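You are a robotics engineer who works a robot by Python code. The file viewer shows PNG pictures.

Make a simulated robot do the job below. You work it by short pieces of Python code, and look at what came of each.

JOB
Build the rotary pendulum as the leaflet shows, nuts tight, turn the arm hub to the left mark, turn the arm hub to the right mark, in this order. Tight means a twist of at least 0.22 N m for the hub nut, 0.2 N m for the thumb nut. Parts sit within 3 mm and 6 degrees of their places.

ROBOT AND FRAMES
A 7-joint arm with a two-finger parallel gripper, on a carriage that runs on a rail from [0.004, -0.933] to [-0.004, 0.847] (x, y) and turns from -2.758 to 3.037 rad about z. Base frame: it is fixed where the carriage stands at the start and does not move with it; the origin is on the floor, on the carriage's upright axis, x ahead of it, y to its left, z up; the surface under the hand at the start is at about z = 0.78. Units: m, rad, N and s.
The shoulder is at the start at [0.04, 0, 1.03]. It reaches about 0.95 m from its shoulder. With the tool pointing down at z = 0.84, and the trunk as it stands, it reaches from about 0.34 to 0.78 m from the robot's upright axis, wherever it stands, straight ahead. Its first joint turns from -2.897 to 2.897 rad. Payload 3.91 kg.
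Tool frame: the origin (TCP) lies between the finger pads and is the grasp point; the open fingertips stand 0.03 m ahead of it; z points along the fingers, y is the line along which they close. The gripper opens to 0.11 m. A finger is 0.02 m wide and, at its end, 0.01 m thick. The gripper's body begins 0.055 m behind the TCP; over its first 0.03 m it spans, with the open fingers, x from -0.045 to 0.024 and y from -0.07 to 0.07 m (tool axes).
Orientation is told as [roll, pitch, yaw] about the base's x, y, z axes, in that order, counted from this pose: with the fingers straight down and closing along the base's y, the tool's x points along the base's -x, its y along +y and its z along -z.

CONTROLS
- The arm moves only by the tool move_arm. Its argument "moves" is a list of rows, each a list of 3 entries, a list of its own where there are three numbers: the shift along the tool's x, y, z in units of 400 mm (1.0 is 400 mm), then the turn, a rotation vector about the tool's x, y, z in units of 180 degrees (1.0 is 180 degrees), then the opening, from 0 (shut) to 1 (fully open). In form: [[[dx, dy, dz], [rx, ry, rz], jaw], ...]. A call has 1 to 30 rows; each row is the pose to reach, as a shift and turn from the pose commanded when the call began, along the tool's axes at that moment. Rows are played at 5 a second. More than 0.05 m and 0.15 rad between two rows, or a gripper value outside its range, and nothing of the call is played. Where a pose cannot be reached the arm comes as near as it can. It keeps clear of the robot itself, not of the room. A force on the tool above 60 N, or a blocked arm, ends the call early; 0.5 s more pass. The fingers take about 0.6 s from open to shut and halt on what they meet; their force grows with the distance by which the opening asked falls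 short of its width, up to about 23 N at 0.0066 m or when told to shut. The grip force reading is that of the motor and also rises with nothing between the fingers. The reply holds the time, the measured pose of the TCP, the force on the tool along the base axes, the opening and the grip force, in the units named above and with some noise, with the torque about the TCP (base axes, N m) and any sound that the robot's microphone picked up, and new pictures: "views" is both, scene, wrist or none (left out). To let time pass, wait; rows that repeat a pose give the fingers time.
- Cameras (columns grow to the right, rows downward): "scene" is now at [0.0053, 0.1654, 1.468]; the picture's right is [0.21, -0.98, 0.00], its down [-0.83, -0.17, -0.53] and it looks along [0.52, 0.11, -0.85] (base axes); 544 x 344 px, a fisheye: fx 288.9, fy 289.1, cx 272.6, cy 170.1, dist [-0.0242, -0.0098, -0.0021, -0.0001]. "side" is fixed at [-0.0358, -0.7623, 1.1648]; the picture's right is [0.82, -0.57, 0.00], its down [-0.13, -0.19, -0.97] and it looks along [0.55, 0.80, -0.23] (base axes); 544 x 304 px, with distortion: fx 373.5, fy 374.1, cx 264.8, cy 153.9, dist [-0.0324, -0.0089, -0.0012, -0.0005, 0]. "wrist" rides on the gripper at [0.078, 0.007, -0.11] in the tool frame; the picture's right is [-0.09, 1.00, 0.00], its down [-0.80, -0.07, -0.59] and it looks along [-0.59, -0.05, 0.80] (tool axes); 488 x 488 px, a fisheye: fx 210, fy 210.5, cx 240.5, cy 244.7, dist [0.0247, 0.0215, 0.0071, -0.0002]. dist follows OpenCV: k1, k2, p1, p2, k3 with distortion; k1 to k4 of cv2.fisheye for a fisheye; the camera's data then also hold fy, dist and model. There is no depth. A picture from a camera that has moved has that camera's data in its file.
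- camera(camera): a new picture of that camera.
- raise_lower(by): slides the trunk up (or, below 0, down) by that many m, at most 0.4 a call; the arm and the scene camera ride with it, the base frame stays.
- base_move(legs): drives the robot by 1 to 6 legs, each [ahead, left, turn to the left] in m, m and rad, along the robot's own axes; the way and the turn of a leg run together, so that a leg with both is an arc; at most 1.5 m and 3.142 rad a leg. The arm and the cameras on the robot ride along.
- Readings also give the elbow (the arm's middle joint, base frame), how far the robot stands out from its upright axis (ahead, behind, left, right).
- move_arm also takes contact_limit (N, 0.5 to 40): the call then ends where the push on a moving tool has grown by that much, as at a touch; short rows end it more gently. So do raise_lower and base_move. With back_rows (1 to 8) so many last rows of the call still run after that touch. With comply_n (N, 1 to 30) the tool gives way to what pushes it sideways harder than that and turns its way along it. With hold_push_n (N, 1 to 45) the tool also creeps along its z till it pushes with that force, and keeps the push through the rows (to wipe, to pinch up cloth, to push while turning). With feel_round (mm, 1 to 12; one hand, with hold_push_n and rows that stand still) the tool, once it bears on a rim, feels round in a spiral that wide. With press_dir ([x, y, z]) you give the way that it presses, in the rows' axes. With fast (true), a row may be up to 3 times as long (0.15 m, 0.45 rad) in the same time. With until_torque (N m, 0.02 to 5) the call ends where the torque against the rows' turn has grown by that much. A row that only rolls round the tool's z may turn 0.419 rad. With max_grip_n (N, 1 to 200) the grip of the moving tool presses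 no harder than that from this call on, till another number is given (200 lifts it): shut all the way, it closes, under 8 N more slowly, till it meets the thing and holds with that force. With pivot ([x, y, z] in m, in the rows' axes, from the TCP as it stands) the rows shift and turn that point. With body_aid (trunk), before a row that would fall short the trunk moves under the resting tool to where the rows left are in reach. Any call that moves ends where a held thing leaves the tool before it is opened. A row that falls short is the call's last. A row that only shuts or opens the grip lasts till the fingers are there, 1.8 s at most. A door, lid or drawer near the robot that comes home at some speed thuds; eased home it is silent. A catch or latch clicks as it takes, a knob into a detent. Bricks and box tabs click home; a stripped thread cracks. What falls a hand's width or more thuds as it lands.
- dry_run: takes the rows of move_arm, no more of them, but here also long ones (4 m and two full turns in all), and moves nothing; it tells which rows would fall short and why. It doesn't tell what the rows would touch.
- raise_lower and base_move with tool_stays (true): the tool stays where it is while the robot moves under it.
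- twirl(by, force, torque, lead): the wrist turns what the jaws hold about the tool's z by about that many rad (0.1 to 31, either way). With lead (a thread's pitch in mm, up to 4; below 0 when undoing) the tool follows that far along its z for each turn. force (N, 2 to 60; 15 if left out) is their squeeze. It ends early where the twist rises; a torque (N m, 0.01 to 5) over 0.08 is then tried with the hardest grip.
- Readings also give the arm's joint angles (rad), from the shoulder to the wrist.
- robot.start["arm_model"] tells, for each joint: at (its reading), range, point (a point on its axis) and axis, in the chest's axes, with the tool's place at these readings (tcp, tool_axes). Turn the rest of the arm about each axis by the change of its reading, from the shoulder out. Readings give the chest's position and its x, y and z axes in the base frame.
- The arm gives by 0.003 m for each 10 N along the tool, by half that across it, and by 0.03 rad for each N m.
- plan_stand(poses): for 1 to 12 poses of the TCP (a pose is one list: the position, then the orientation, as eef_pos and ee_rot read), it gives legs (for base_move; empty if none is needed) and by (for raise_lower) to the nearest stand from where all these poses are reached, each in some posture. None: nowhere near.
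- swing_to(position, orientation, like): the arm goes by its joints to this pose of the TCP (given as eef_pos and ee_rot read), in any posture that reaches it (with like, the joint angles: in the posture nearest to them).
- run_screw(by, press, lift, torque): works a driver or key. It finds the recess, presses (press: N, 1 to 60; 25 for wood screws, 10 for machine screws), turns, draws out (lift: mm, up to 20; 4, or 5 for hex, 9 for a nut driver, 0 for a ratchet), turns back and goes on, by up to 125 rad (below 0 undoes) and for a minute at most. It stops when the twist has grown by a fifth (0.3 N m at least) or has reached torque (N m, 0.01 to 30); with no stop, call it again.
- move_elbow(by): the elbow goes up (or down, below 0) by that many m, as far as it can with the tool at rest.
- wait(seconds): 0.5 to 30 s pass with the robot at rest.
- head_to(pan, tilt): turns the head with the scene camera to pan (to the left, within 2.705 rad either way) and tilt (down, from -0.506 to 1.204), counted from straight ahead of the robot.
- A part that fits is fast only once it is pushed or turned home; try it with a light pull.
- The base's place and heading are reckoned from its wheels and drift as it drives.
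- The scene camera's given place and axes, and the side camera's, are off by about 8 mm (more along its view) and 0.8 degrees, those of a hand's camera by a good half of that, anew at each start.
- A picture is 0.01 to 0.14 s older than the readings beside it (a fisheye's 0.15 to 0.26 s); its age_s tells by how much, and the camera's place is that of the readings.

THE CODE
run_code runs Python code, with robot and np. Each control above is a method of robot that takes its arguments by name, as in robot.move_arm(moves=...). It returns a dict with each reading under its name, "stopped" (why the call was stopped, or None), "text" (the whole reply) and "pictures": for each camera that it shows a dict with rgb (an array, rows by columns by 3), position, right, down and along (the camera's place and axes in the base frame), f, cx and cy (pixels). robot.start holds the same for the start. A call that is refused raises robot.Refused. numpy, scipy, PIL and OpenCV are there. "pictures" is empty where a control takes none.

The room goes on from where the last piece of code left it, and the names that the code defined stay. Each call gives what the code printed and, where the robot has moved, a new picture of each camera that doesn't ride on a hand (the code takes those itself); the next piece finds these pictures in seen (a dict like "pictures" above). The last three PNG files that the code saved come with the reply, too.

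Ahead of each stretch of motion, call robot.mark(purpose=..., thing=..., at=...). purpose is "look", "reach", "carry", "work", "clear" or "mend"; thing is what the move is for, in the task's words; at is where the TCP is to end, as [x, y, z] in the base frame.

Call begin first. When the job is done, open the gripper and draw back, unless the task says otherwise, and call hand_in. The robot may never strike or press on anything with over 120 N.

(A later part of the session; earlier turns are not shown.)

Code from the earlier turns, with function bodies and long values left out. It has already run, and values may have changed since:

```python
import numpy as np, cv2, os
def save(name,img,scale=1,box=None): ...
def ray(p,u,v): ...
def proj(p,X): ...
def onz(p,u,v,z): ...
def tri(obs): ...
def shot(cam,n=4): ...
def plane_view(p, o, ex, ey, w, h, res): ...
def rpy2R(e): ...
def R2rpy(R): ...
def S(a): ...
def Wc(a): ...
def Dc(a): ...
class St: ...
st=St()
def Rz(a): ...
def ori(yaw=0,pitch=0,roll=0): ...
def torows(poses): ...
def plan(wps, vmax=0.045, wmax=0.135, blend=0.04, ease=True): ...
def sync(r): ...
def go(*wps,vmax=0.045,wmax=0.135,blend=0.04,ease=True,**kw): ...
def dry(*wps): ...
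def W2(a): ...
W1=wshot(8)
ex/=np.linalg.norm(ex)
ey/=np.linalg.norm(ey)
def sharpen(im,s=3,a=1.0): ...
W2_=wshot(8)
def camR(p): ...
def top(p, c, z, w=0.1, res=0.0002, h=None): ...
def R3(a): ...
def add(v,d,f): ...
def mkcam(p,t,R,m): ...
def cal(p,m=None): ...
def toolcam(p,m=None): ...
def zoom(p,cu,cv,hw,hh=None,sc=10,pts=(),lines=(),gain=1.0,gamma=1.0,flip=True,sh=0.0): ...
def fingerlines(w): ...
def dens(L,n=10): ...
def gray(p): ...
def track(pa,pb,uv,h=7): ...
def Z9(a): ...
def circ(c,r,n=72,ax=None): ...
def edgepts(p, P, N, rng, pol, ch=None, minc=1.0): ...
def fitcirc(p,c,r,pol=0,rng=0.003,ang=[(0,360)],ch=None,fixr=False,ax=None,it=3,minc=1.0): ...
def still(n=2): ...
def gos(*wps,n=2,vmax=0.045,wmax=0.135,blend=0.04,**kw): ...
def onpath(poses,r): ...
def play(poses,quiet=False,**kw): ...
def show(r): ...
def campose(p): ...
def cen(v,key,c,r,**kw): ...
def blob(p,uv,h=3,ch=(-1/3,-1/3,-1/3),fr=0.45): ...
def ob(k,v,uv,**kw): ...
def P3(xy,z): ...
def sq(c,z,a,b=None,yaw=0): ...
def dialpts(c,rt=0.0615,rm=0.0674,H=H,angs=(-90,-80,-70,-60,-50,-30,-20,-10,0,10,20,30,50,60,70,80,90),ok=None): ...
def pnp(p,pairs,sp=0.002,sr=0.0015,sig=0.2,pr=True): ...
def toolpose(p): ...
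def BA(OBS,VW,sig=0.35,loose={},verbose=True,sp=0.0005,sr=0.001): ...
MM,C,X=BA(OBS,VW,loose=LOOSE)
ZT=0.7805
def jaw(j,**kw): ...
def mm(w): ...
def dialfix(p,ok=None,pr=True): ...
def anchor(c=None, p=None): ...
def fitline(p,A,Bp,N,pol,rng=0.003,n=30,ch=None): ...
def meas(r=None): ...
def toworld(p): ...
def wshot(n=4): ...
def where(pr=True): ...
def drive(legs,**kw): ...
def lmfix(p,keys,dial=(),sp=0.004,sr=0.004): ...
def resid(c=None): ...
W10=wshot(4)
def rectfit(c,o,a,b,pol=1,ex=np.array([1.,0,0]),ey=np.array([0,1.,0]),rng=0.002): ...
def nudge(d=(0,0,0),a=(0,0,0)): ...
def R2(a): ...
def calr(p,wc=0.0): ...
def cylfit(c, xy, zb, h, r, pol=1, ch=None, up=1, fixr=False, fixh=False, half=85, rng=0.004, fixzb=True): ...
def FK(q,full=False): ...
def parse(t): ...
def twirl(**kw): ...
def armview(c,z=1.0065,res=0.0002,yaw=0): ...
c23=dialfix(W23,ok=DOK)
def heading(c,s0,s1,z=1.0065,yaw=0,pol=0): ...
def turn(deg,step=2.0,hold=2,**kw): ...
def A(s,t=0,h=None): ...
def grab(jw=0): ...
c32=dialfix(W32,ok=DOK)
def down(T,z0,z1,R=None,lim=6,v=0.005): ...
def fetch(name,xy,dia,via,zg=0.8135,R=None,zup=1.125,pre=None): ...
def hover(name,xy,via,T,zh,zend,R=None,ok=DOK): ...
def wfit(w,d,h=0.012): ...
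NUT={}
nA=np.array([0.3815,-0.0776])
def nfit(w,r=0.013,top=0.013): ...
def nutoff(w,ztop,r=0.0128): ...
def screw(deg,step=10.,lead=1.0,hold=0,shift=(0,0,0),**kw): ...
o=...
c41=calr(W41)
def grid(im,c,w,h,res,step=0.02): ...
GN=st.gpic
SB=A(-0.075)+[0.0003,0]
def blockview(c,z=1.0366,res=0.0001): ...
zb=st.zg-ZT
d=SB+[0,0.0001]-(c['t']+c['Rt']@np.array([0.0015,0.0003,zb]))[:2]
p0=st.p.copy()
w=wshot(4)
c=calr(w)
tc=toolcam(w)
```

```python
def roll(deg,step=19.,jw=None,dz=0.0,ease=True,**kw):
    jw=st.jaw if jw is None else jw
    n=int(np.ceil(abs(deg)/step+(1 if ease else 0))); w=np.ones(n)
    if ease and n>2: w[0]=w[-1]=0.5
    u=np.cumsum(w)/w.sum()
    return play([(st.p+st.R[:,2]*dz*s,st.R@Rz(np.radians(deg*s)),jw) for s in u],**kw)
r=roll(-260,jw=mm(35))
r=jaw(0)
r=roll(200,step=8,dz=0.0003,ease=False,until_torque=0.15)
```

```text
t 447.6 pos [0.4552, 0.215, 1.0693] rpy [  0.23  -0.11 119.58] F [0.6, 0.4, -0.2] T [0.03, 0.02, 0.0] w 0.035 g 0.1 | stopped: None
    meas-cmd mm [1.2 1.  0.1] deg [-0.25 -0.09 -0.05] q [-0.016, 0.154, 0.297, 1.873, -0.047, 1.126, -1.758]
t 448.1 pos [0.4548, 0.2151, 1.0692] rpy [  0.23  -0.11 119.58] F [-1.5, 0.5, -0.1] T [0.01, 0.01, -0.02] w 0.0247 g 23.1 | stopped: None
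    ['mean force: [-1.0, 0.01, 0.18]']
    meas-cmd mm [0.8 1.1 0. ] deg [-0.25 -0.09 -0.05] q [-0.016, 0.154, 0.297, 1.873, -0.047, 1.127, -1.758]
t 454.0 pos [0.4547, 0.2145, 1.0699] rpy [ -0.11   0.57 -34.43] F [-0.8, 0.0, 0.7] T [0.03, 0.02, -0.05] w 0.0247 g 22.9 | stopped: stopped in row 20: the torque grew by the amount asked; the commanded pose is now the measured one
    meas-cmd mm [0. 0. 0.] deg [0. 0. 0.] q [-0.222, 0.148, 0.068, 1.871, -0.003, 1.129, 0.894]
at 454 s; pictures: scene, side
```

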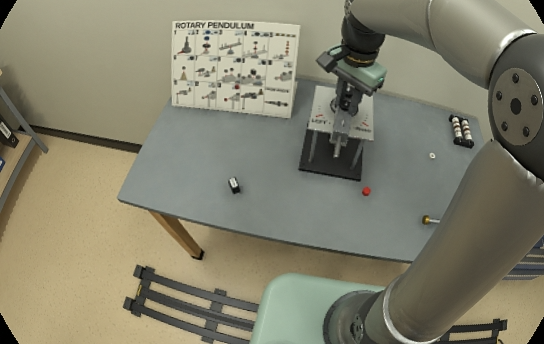

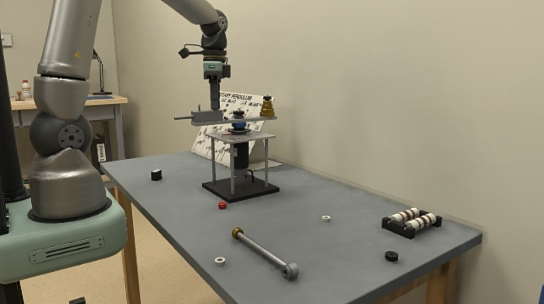

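```python
r=roll(70,step=5,ease=False)
```

```text
t 457.7 pos [0.455, 0.2144, 1.0699] rpy [  -0.52    0.4  -103.88] F [-0.8, 0.1, -2.5] T [0.06, -0.01, 0.12] w 0.0248 g 23.5 | stopped: None
    meas-cmd mm [ 0.3 -0.1  0. ] deg [ 0.29 -0.14  0.56] q [-0.311, 0.147, -0.033, 1.873, 0.016, 1.126, 2.084]
at 458 s; pictures: scene, side
```

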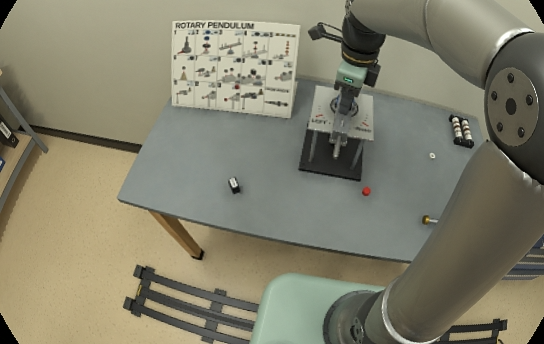

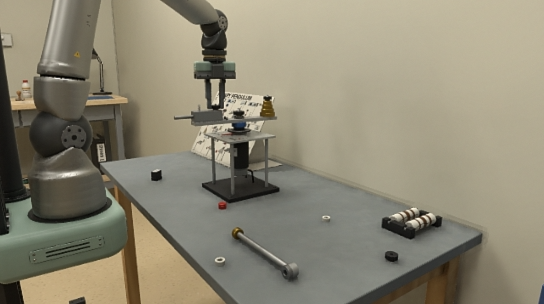

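```python
jaw(mm(33),quiet=True)
r=roll(-160)
r=jaw(0)
r=roll(90,step=4,ease=False,until_torque=0.25)
```

```text
t 461.6 pos [0.455, 0.2143, 1.07] rpy [ 0.69  0.34 55.81] F [-0.2, -0.1, -0.7] T [0.0, 0.0, 0.03] w 0.033 g 0.1 | stopped: None
    meas-cmd mm [ 0.3 -0.2  0.1] deg [-0.12  0.22  0.24] q [-0.101, 0.154, 0.201, 1.869, -0.026, 1.133, -0.661]
t 462.1 pos [0.4549, 0.2143, 1.07] rpy [ 0.69  0.34 55.81] F [0.0, -0.7, -0.3] T [-0.01, 0.03, 0.04] w 0.0245 g 22.5 | stopped: None
    ['mean force: [-0.64, 0.06, -0.26]']
    meas-cmd mm [ 0.2 -0.2  0.1] deg [-0.12  0.22  0.24] q [-0.101, 0.154, 0.201, 1.869, -0.026, 1.133, -0.663]
t 463.2 pos [0.4541, 0.2136, 1.0696] rpy [ 0.69  0.17 48.64] F [-0.1, -0.8, 0.2] T [-0.05, 0.03, -0.15] w 0.0244 g 23.0 | stopped: stopped in row 3: the torque grew by the amount asked; the commanded pose is now the measured one
    meas-cmd mm [0. 0. 0.] deg [0. 0. 0.] q [-0.11, 0.15, 0.19, 1.873, -0.023, 1.127, -0.543]
at 463 s; pictures: scene, side
```

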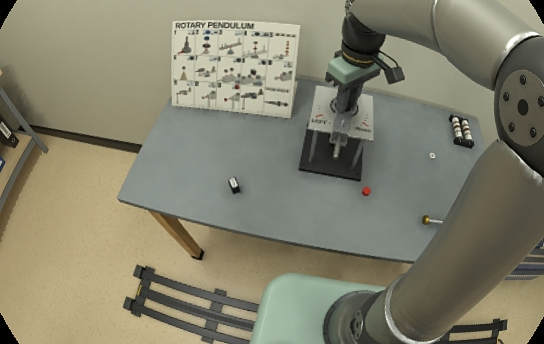

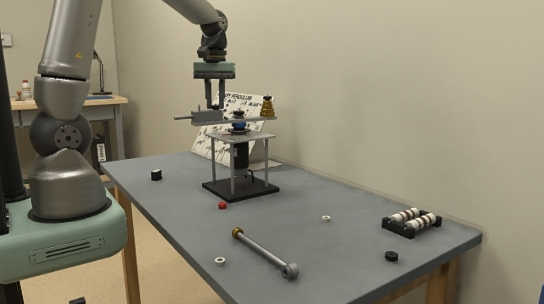

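```python
r=roll(15,step=5,ease=False)
```

```text
t 464.2 pos [0.4538, 0.2141, 1.0704] rpy [ 0.57  0.06 34.49] F [-1.2, 2.4, 0.7] T [0.0, 0.02, 0.2] w 0.0245 g 22.9 | stopped: None
    meas-cmd mm [-0.3  0.5  0.8] deg [ 0.12 -0.26  0.85] q [-0.127, 0.147, 0.168, 1.878, -0.017, 1.124, -0.298]
at 464 s; pictures: scene, side
```

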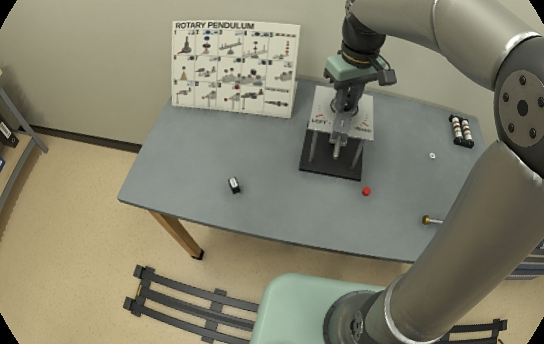

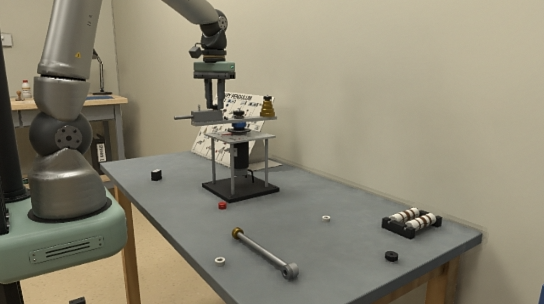

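```python
print([np.round(onz(k,*blob(k,proj(k,P3(NUT['nC'],0.79)),h=6),0.7898),4) for k in (C['W0'],C['W5'],c23,c32,c41)])
print([np.round(onz(k,*blob(k,proj(k,P3(NUT['nA'],0.79)),h=7),0.7898),4) for k in (C['W0'],C['W5'],c23,c32)],nA)
print([np.round(onz(k,*blob(k,proj(k,P3(NUT['nB'],0.79)),h=5),0.7898),4) for k in (C['W0'],C['W5'],c23,c32)],(calr(GN)['t']+calr(GN)['Rt']@np.array([0.0015,0.0003,0.02])))
```

```text
[array([ 0.5571, -0.3404,  0.7898]), array([ 0.5579, -0.3396,  0.7898]), array([ 0.5582, -0.3379,  0.7898]), array([ 0.5593, -0.3386,  0.7898]), array([ 0.5574, -0.3397,  0.7898])]
[array([ 0.381 , -0.0772,  0.7898]), array([ 0.3827, -0.0732,  0.7898]), array([ 0.3835, -0.0717,  0.7898]), array([ 0.3864, -0.0723,  0.7898])] [ 0.3815 -0.0776]
[array([ 0.6805, -0.198 ,  0.7898]), array([ 0.6804, -0.1978,  0.7898]), array([ 0.6799, -0.1945,  0.7898]), array([ 0.6809, -0.1954,  0.7898])] [ 0.6779 -0.1966  0.7945]
at 464 s; pictures: none, as the robot has not moved
```

```python
nudge((-0.3,0.2,0.3),(0.05,-0.15,0.5))
nC=np.array([0.5575,-0.3395]); R50=ori(55)
fetch('thumb nut',nC,26,[0.53,-0.22,1.06],pre='thumb nut',zg=0.8145,R=R50,zup=1.11)
SA=A(-0.125)+[0.0003,0]
robot.mark(purpose='carry',thing='thumb nut',at=[SA[0],SA[1],1.074])
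r=gos((P3(nC,0.93),None,None),([0.46,-0.03,1.12],None,None),(P3(SA,1.125),None,None),(P3(SA,1.095),None,None),blend=0.05)
w=wshot(6); c=calr(w); resid()
xin=nfit(w,r=0.0125,top=0.015)
save('w.png',np.rot90(w['rgb'],2),2)
save('t2.png',blockview(c))
```

```text
t 469.0 pos [0.5577, -0.34, 0.8124] rpy [ 0.    0.11 55.  ] F [0.5, -0.5, -0.8] T [0.01, -0.01, 0.03] w 0.0409 g 0.1 | stopped: None
    meas-cmd mm [ 0.2 -0.5 -2.1] deg [-0.09  0.07  0.  ] q [0.665, 1.063, -0.058, 1.073, 0.058, 1.007, -1.684]
   resid [-0.37 -0.34 -1.94 -0.15  0.07  0.07]
t 469.5 pos [0.5577, -0.3401, 0.8129] rpy [ 0.    0.11 55.  ] F [-0.1, 0.2, -0.4] T [0.03, 0.0, -0.03] w 0.0248 g 23.4 | stopped: None
    ['mean force: [-0.24, -0.28, -0.1]']
    meas-cmd mm [ 0.2 -0.6 -1.6] deg [-0.09  0.07  0.  ] q [0.665, 1.063, -0.058, 1.073, 0.058, 1.007, -1.684]
   grip z 0.8131
t 474.0 pos [0.4073, 0.2189, 1.0929] rpy [ 0.    0.11 55.  ] F [-0.8, -1.1, -0.3] T [-0.01, 0.01, -0.01] w 0.0248 g 23.1 | stopped: None
    ['mean force: [-0.16, 0.24, -0.06]']
    meas-cmd mm [ 1.93  1.62 -2.1 ] deg [-0.09  0.07  0.  ] q [-0.049, 0.016, 0.288, 1.965, -0.005, 1.164, -0.621]
   resid [ 0.96  1.59 -2.11 -0.09  0.1   0.06]
circle [0.0032 0.0002 0.0176] dia mm 25.0 n 31 / 31 mad 0.111
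at 474 s; pictures: scene, side, t.png, w.png, t2.png
```

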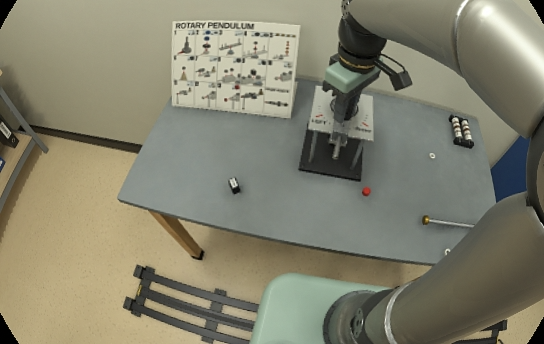

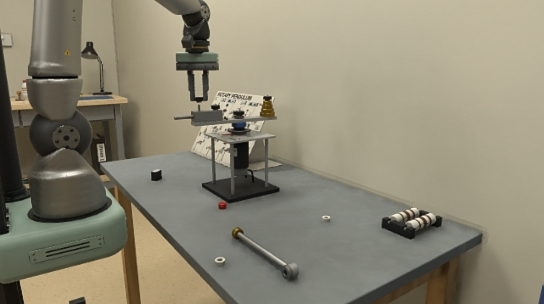

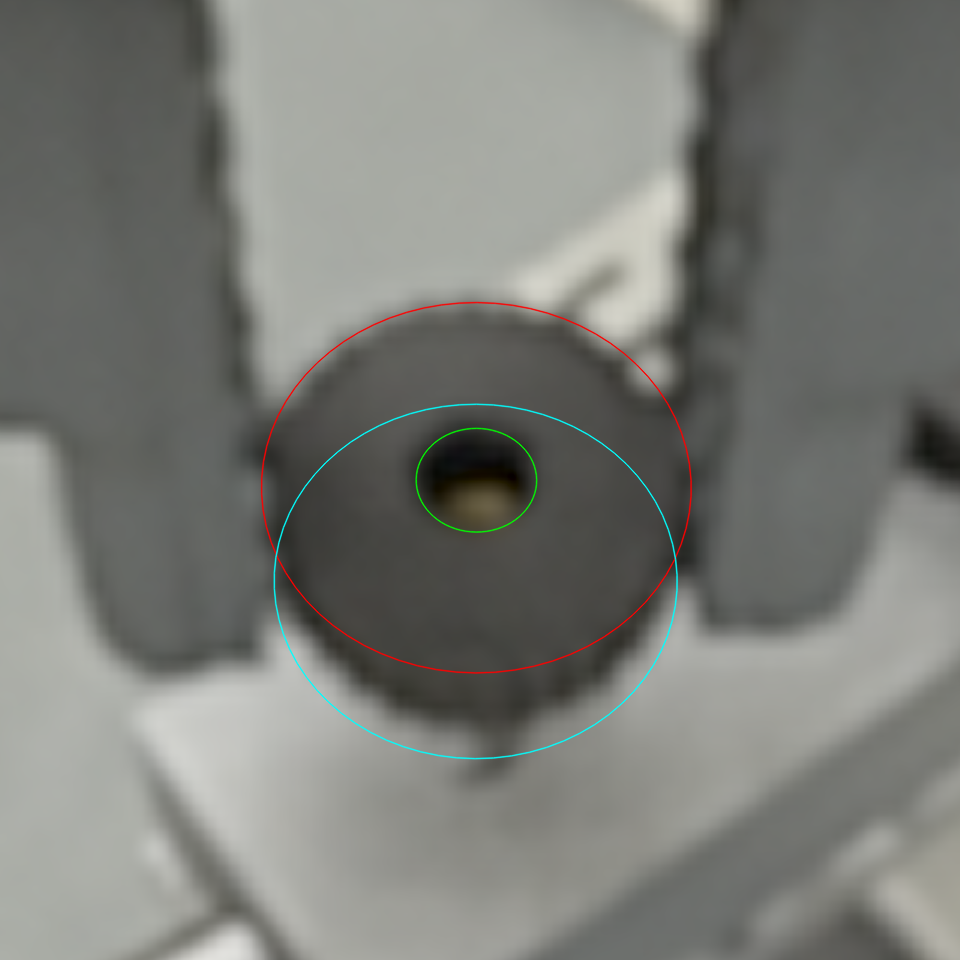

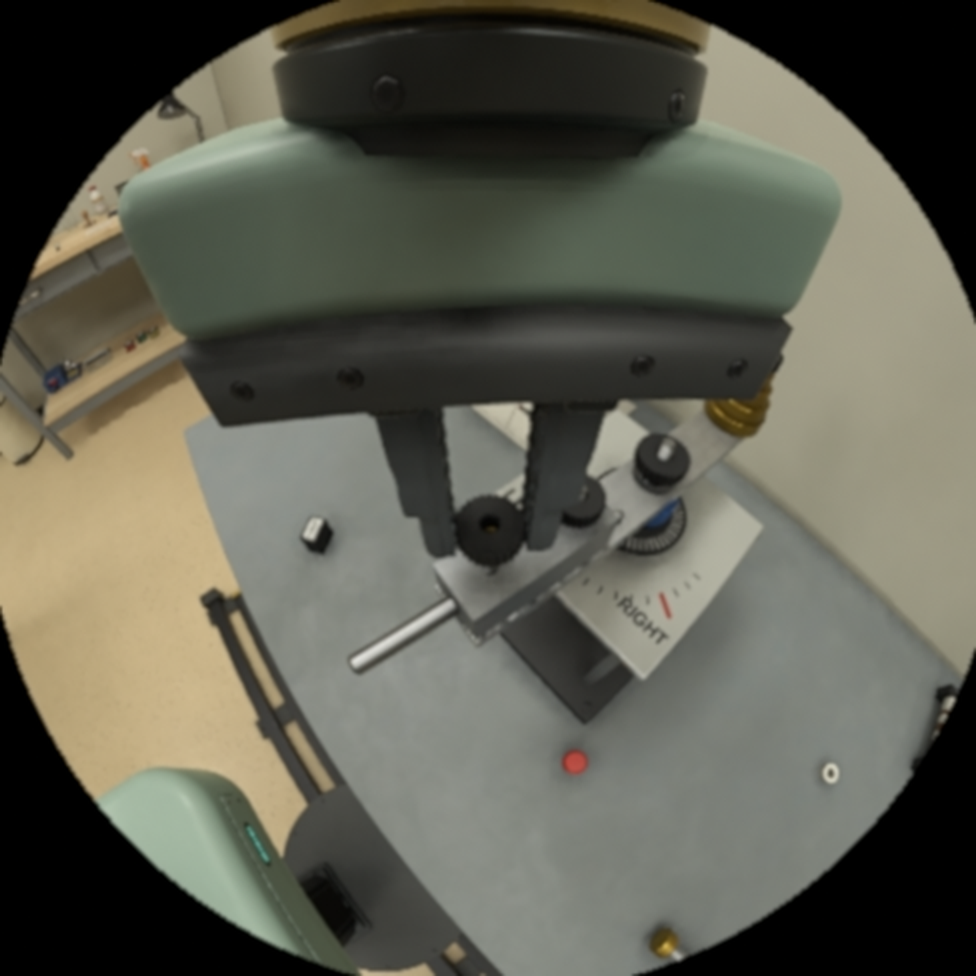

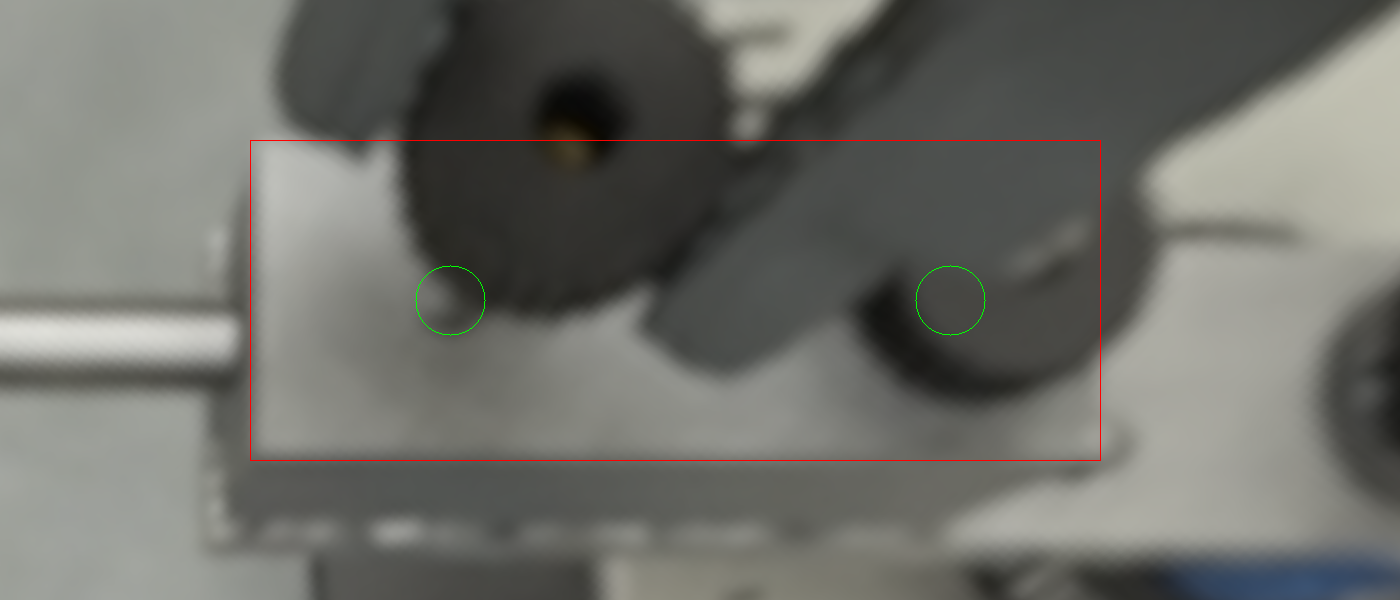

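```python
zb=st.zg-ZT; nin=np.array([0.0027,0.0002,zb])
d=SA+[-0.0002,0.0003]-(c['t']+c['Rt']@nin)[:2]; print(d*1000)
nudge((0,0,-1.5))
r=down(st.p[:2]+d*0.9,1.092,1.067,None,lim=8,v=0.003)
w=wshot(4); c=calr(w); resid(); print('nut foot z',c['t'][2]-zb, 'nut-stud mm',((c['t']+c['Rt']@nin)[:2]-SA)*1000)
save('t2.png',blockview(c)); save('t.png',zoom(c,242,225,40,sc=12,sh=0.6,gamma=0.6,lines=[circ(P3(SA,1.055),0.003)]))
```

```text
[0.6056 0.8595]
t 476.6 pos [0.4061, 0.2197, 1.0725] rpy [ 0.11  0.23 55.  ] F [-3.3, -0.2, 1.1] T [-0.01, 0.09, 0.0] w 0.0248 g 22.9 | stopped: stopped in row 9: the force on the tool changed by as much as was asked; the commanded pose now lies on the row's line, as far along as the tool got
    meas-cmd mm [ 0.19  1.65 -0.  ] deg [-0.12  0.23  0.  ] q [-0.051, 0.037, 0.288, 2.004, -0.012, 1.108, -0.616]
   resid [-0.13  1.1   0.22 -0.11  0.26  0.05]
nut foot z 1.040162222427477 nut-stud mm [-1.4427 -0.2827]
at 477 s; pictures: scene, side, t2.png, t.png
```

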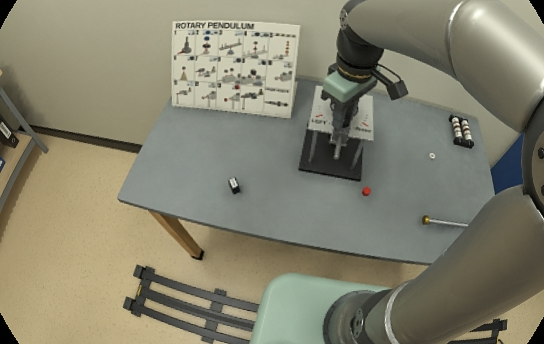

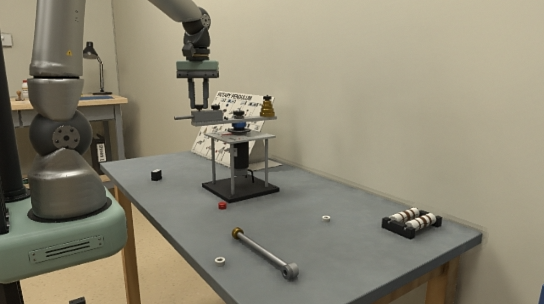

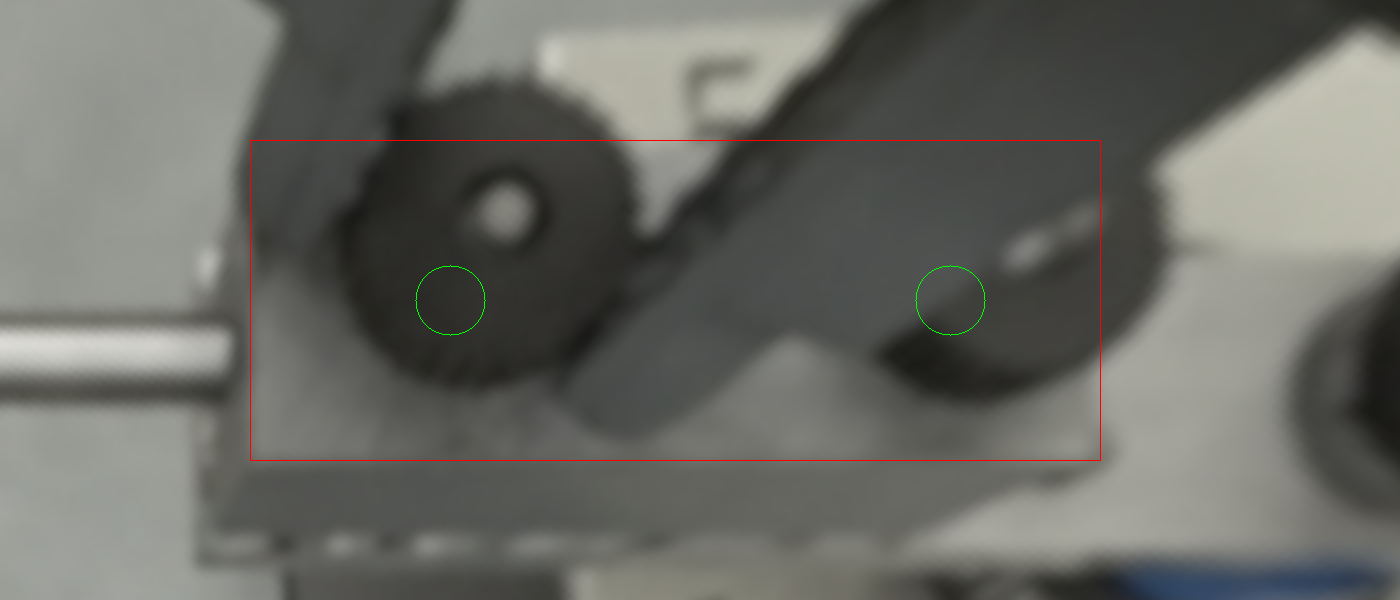

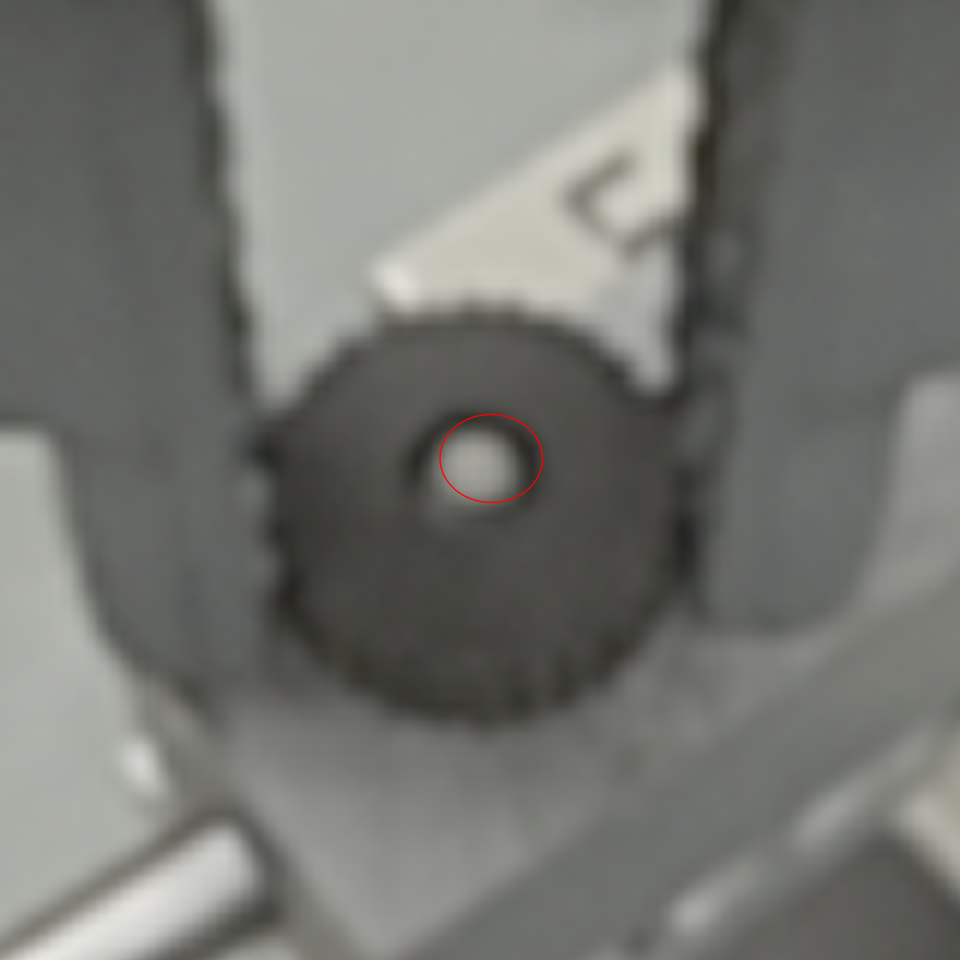

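```python
robot.mark(purpose='work',thing='thumb nut',at=[SA[0],SA[1],1.070])
jaw(mm(33),quiet=True)
r=go((st.p+st.R@np.array([0.0018,0.0002,0.0])+[-0.0004,0,0],None,None),quiet=True); resid()
r=twirl(by=21,lead=0.8,torque=0.28)
w=wshot(4); c=calr(w); tc=toolcam(w)
save('t.png',zoom(tc,242,225,40,sc=12,sh=0.6,gamma=0.6,lines=[circ([0,0,c['t'][2]-1.055],0.003)]))
```

```text
resid [ 0.63  0.18 -0.77 -0.15  0.27  0.07]
t 542.5 pos [0.4047, 0.2177, 1.0686] rpy [ -0.46   0.74 -69.21] F [0.6, 0.6, -0.2] T [-0.02, 0.0, -0.03] w 0.0386 g 0.1 | stopped: None
    ['mean force: [-0.2, 0.12, 0.11]', 'fingers rolled: 20.996', 'strokes: 8']
   q [-0.175, 0.035, 0.15, 2.014, 0.007, 1.101, 1.532]
at 543 s; pictures: scene, side, t.png
```

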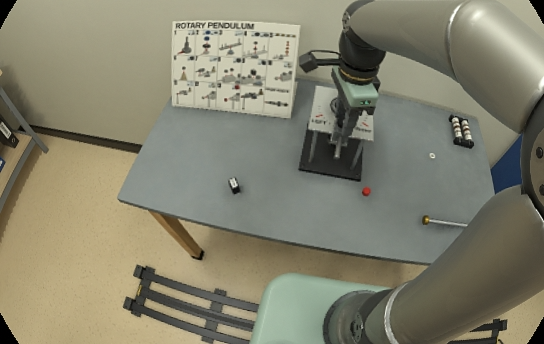

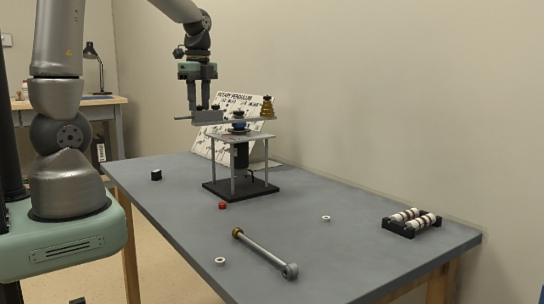

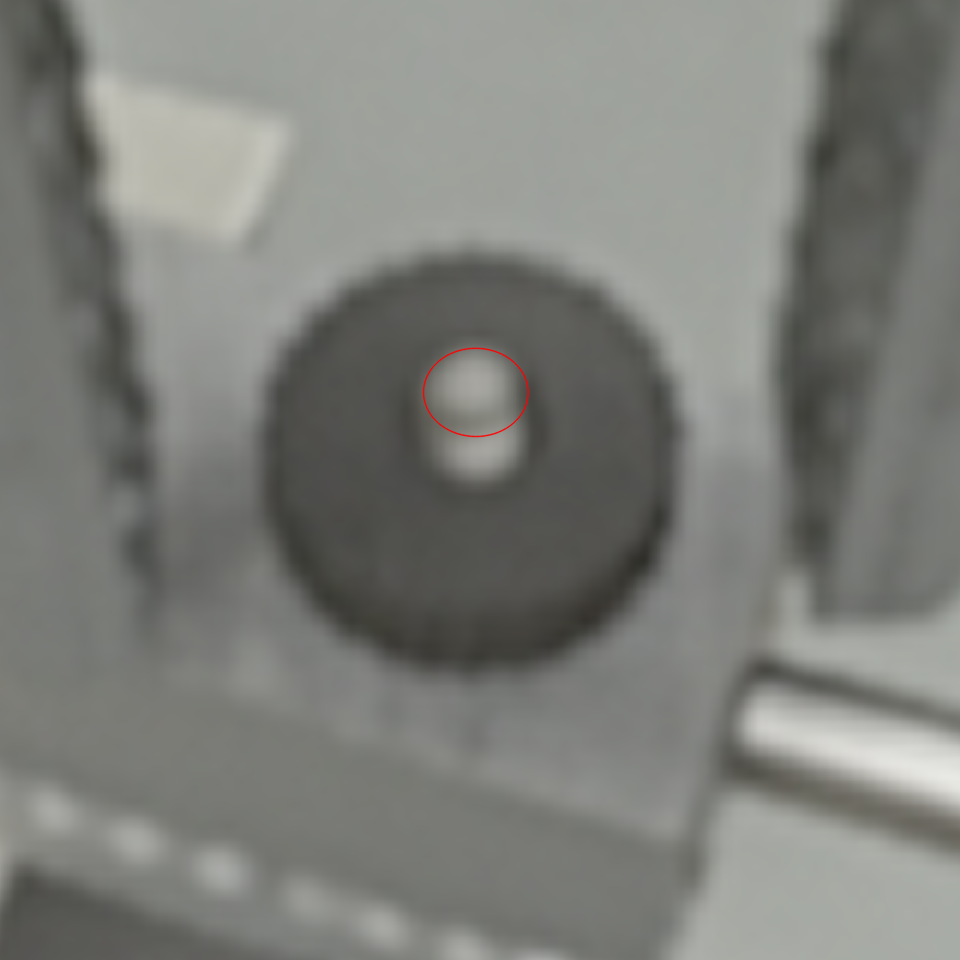

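```python
import inspect
robot.mark(purpose='work',thing='thumb nut on the bearing block',at=[float(v) for v in st.p])
r=roll(-230,jw=mm(35))
r=jaw(0)
r=roll(270,step=8,dz=0.0003,ease=False,until_torque=0.15)
print(r['text'])
```

```text
t 545.9 pos [0.4069, 0.2175, 1.0697] rpy [ -0.11  -0.57 160.49] F [-0.2, -0.3, 0.3] T [0.01, -0.02, -0.02] w 0.0348 g 0.0 | stopped: None
    meas-cmd mm [ 2.2 -0.2  1.1] deg [-0.24 -0.19 -0.3 ] q [-0.099, 0.037, 0.23, 2.012, 0.0, 1.1, -2.475]
t 546.4 pos [0.4067, 0.2175, 1.0698] rpy [ -0.11  -0.57 160.6 ] F [-0.6, -0.9, 0.2] T [-0.03, 0.04, 0.0] w 0.0248 g 23.1 | stopped: None
    ['mean force: [-0.06, 0.29, 0.12]']
    meas-cmd mm [ 2.  -0.2  1.2] deg [-0.24 -0.19 -0.19] q [-0.099, 0.037, 0.23, 2.012, 0.0, 1.101, -2.477]
t 555.0 pos [0.4046, 0.217, 1.069] rpy [  -0.52    0.4  -109.09] F [0.1, 1.9, 1.2] T [0.0, -0.04, 0.22] w 0.0247 g 23.2 | stopped: None
    meas-cmd mm [-0.1 -0.7  0.7] deg [ 0.02 -0.34  0.12] q [-0.195, 0.033, 0.129, 2.018, 0.007, 1.094, 2.227]
time: 555.0
eef_pos: [0.4046, 0.217, 1.069]
ee_rot: [-0.009, 0.007, -1.904]
wrist_force: [0.1, 1.9, 1.2]
wrist_torque: [0.0, -0.04, 0.22]
width: 0.0247
grasp_force: 23.2
joint angles: [-0.195, 0.033, 0.129, 2.018, 0.007, 1.094, 2.227]
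elbow: [0.0871, 0.1064, 1.4047]
joints allow a turn about the tool's z of: [0.698, -5.236]
trunk travel left (down, up): [-0.472, 0.118]
robot x, y, heading: [0.0, 0.0948, 0.003]
stands out: [0.467, 0.209, 0.965, 1.236]
chest position: [-0.0004, 0.093, 1.0272]
chest axes: [[1.0, 0.0, 0.0], [0.0, 1.0, -0.0002], [0.0, 0.0002, 1.0]]
head pan, tilt: [0.208, 1.012]
at 555 s; pictures: scene, side
```

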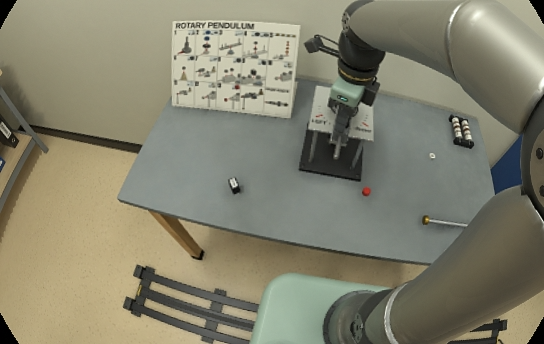

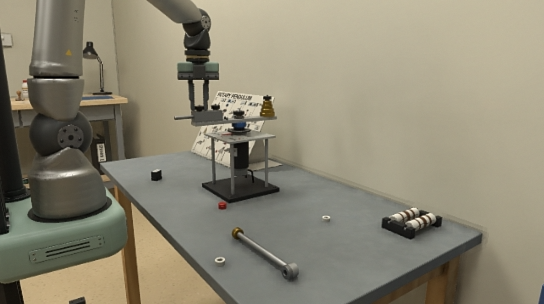

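```python
r=roll(30,step=5,ease=False)
print(r['wrist_torque'])
```

```text
t 556.6 pos [0.405, 0.2164, 1.0686] rpy [  -0.69    0.   -138.88] F [-1.1, 2.6, -0.5] T [0.02, -0.02, 0.28] w 0.0247 g 23.6 | stopped: None
    meas-cmd mm [ 0.3 -1.3  0.3] deg [-0.01 -0.24  0.32] q [-0.206, 0.033, 0.119, 2.018, 0.009, 1.096, 2.745]
[0.02, -0.02, 0.28]
at 557 s; pictures: scene, side
```

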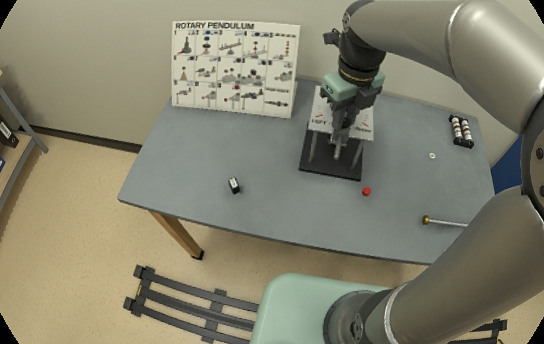

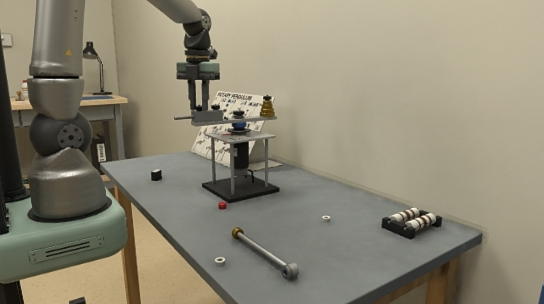

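```python
pics=[k for k,v in globals().items() if isinstance(v,dict) and 'rgb' in v]
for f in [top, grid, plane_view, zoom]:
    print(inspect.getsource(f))
print(o,ex,ey)
for k in ['W0','W1','W2_','W3','W3b','W3c','W4','W10']:
    print(k,np.round(globals()[k]['position'],3),np.round(globals()[k]['along'],2))
save('a.png',W1['rgb'],2); save('b.png',W2_['rgb'],2); save('c.png',W10['rgb'],2)
```

```text
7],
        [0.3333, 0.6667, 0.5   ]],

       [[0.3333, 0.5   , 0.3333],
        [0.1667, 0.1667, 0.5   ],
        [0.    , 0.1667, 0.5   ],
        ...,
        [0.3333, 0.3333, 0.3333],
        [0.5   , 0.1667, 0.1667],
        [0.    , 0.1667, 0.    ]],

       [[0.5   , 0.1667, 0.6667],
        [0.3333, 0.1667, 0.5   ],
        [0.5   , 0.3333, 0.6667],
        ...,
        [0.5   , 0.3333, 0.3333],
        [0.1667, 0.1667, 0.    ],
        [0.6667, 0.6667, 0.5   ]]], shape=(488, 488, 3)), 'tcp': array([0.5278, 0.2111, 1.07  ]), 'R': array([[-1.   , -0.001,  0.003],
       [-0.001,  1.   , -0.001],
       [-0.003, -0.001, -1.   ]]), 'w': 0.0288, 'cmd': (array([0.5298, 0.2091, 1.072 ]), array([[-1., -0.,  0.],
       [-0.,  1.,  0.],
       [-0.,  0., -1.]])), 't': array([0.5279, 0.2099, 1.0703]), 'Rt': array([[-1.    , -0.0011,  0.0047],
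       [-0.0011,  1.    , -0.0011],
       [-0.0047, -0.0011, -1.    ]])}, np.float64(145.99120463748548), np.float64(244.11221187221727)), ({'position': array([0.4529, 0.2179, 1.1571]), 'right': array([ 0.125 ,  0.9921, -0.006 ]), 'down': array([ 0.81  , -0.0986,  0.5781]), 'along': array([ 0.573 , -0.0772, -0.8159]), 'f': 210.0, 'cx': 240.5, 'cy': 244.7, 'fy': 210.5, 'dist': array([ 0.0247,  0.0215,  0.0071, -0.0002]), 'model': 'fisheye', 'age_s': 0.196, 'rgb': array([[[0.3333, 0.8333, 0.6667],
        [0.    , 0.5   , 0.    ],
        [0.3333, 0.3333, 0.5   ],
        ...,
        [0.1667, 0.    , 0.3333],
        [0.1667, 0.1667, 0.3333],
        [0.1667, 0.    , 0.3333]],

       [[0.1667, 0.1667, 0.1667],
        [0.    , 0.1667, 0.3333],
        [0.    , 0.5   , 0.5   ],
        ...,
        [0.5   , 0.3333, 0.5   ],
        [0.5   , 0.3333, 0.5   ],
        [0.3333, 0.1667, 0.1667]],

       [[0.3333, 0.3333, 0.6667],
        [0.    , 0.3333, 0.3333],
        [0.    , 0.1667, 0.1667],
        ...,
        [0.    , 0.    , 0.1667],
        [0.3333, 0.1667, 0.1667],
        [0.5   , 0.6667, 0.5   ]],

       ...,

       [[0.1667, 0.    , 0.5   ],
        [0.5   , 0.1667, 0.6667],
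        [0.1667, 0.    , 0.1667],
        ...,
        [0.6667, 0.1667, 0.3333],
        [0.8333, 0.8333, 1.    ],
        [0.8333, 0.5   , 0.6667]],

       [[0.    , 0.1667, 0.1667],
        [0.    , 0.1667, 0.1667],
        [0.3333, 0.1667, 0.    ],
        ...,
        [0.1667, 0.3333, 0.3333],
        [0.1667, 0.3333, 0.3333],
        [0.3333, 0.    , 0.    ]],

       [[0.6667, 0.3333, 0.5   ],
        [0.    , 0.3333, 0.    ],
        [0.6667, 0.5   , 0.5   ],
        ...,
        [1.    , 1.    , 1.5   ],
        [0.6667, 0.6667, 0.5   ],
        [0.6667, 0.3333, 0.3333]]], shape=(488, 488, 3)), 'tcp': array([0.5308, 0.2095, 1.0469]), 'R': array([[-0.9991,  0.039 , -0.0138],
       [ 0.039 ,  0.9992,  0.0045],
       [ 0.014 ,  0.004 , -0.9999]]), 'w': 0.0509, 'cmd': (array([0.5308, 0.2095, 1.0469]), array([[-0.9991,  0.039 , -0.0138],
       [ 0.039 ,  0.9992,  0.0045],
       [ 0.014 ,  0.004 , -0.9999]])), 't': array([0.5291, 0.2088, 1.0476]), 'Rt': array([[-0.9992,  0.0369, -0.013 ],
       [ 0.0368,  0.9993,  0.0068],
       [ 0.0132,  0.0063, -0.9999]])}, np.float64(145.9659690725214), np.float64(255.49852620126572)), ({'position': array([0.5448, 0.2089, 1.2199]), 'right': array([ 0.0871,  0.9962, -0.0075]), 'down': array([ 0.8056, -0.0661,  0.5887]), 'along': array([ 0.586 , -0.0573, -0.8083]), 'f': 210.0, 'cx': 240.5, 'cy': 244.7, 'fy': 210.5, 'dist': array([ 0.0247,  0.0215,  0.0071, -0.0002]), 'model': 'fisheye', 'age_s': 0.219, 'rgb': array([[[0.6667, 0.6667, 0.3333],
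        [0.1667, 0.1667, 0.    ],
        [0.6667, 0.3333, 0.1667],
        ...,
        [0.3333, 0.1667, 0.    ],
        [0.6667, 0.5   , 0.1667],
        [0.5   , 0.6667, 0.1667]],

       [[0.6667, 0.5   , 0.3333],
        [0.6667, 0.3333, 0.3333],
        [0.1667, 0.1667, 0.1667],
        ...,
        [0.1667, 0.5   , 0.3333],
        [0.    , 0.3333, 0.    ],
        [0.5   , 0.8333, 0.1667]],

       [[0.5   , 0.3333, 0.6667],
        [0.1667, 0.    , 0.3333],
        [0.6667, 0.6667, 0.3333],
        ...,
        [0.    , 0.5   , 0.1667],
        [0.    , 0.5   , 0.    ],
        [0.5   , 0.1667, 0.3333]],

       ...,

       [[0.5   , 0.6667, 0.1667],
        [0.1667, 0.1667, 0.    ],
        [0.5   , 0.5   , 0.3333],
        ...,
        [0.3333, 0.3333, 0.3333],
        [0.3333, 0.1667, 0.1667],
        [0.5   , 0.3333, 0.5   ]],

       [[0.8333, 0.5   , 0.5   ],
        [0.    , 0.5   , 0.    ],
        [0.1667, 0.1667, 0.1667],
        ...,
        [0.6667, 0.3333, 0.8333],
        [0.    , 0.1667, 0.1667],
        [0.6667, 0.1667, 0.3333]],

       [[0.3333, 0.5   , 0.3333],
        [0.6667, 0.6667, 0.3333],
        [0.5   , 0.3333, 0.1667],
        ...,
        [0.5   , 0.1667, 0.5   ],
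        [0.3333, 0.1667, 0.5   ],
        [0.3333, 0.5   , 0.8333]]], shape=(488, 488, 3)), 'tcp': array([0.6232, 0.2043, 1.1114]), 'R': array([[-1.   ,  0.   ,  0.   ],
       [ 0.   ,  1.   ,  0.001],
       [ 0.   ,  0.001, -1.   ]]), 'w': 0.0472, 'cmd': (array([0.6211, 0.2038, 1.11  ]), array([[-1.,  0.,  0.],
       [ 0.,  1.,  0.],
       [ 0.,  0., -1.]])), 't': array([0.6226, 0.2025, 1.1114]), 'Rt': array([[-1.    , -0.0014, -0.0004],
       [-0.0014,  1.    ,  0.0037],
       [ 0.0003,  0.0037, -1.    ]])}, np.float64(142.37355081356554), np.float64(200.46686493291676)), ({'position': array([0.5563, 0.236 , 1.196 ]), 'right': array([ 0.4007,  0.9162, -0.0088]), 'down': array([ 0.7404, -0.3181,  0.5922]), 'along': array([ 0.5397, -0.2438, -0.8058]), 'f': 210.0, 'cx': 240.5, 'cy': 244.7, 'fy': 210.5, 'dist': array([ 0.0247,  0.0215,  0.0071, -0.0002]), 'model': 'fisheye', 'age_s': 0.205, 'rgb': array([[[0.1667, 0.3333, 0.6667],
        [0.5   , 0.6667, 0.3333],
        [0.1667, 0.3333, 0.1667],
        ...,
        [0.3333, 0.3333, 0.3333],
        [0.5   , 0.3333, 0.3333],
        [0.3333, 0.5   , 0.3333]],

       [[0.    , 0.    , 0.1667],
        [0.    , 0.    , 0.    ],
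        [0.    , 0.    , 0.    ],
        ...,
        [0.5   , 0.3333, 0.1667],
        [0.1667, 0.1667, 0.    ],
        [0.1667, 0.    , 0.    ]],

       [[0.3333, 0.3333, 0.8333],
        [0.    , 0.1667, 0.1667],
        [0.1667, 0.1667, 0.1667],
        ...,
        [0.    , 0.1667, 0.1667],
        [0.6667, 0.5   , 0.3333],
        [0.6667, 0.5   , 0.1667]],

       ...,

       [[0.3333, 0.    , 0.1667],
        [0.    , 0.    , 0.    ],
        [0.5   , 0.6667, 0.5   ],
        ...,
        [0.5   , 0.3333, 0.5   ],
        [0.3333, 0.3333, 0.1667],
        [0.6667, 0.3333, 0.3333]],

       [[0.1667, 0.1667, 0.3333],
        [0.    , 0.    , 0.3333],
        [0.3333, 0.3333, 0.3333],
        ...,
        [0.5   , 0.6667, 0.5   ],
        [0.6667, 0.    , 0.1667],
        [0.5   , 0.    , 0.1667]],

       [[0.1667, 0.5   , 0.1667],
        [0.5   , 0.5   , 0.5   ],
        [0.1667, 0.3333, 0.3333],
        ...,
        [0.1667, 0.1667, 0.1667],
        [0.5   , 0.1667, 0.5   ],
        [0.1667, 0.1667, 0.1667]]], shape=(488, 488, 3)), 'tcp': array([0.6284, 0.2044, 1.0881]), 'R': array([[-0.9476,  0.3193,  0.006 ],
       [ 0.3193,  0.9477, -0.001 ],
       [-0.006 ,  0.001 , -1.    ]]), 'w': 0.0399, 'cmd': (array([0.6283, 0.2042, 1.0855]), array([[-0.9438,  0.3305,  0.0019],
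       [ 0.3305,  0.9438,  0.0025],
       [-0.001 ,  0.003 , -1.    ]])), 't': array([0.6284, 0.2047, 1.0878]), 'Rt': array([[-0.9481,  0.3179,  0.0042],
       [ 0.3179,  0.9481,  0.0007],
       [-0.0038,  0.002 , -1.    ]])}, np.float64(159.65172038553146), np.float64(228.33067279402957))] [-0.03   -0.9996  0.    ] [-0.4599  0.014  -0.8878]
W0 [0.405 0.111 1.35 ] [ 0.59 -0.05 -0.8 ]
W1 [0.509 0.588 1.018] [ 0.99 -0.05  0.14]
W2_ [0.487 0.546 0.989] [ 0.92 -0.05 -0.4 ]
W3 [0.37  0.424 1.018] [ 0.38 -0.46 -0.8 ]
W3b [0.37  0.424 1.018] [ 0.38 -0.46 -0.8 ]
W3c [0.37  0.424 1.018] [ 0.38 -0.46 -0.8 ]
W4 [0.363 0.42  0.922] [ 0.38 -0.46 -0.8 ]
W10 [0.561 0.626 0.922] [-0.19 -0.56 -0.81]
at 557 s; pictures: a.png, b.png, c.png
```

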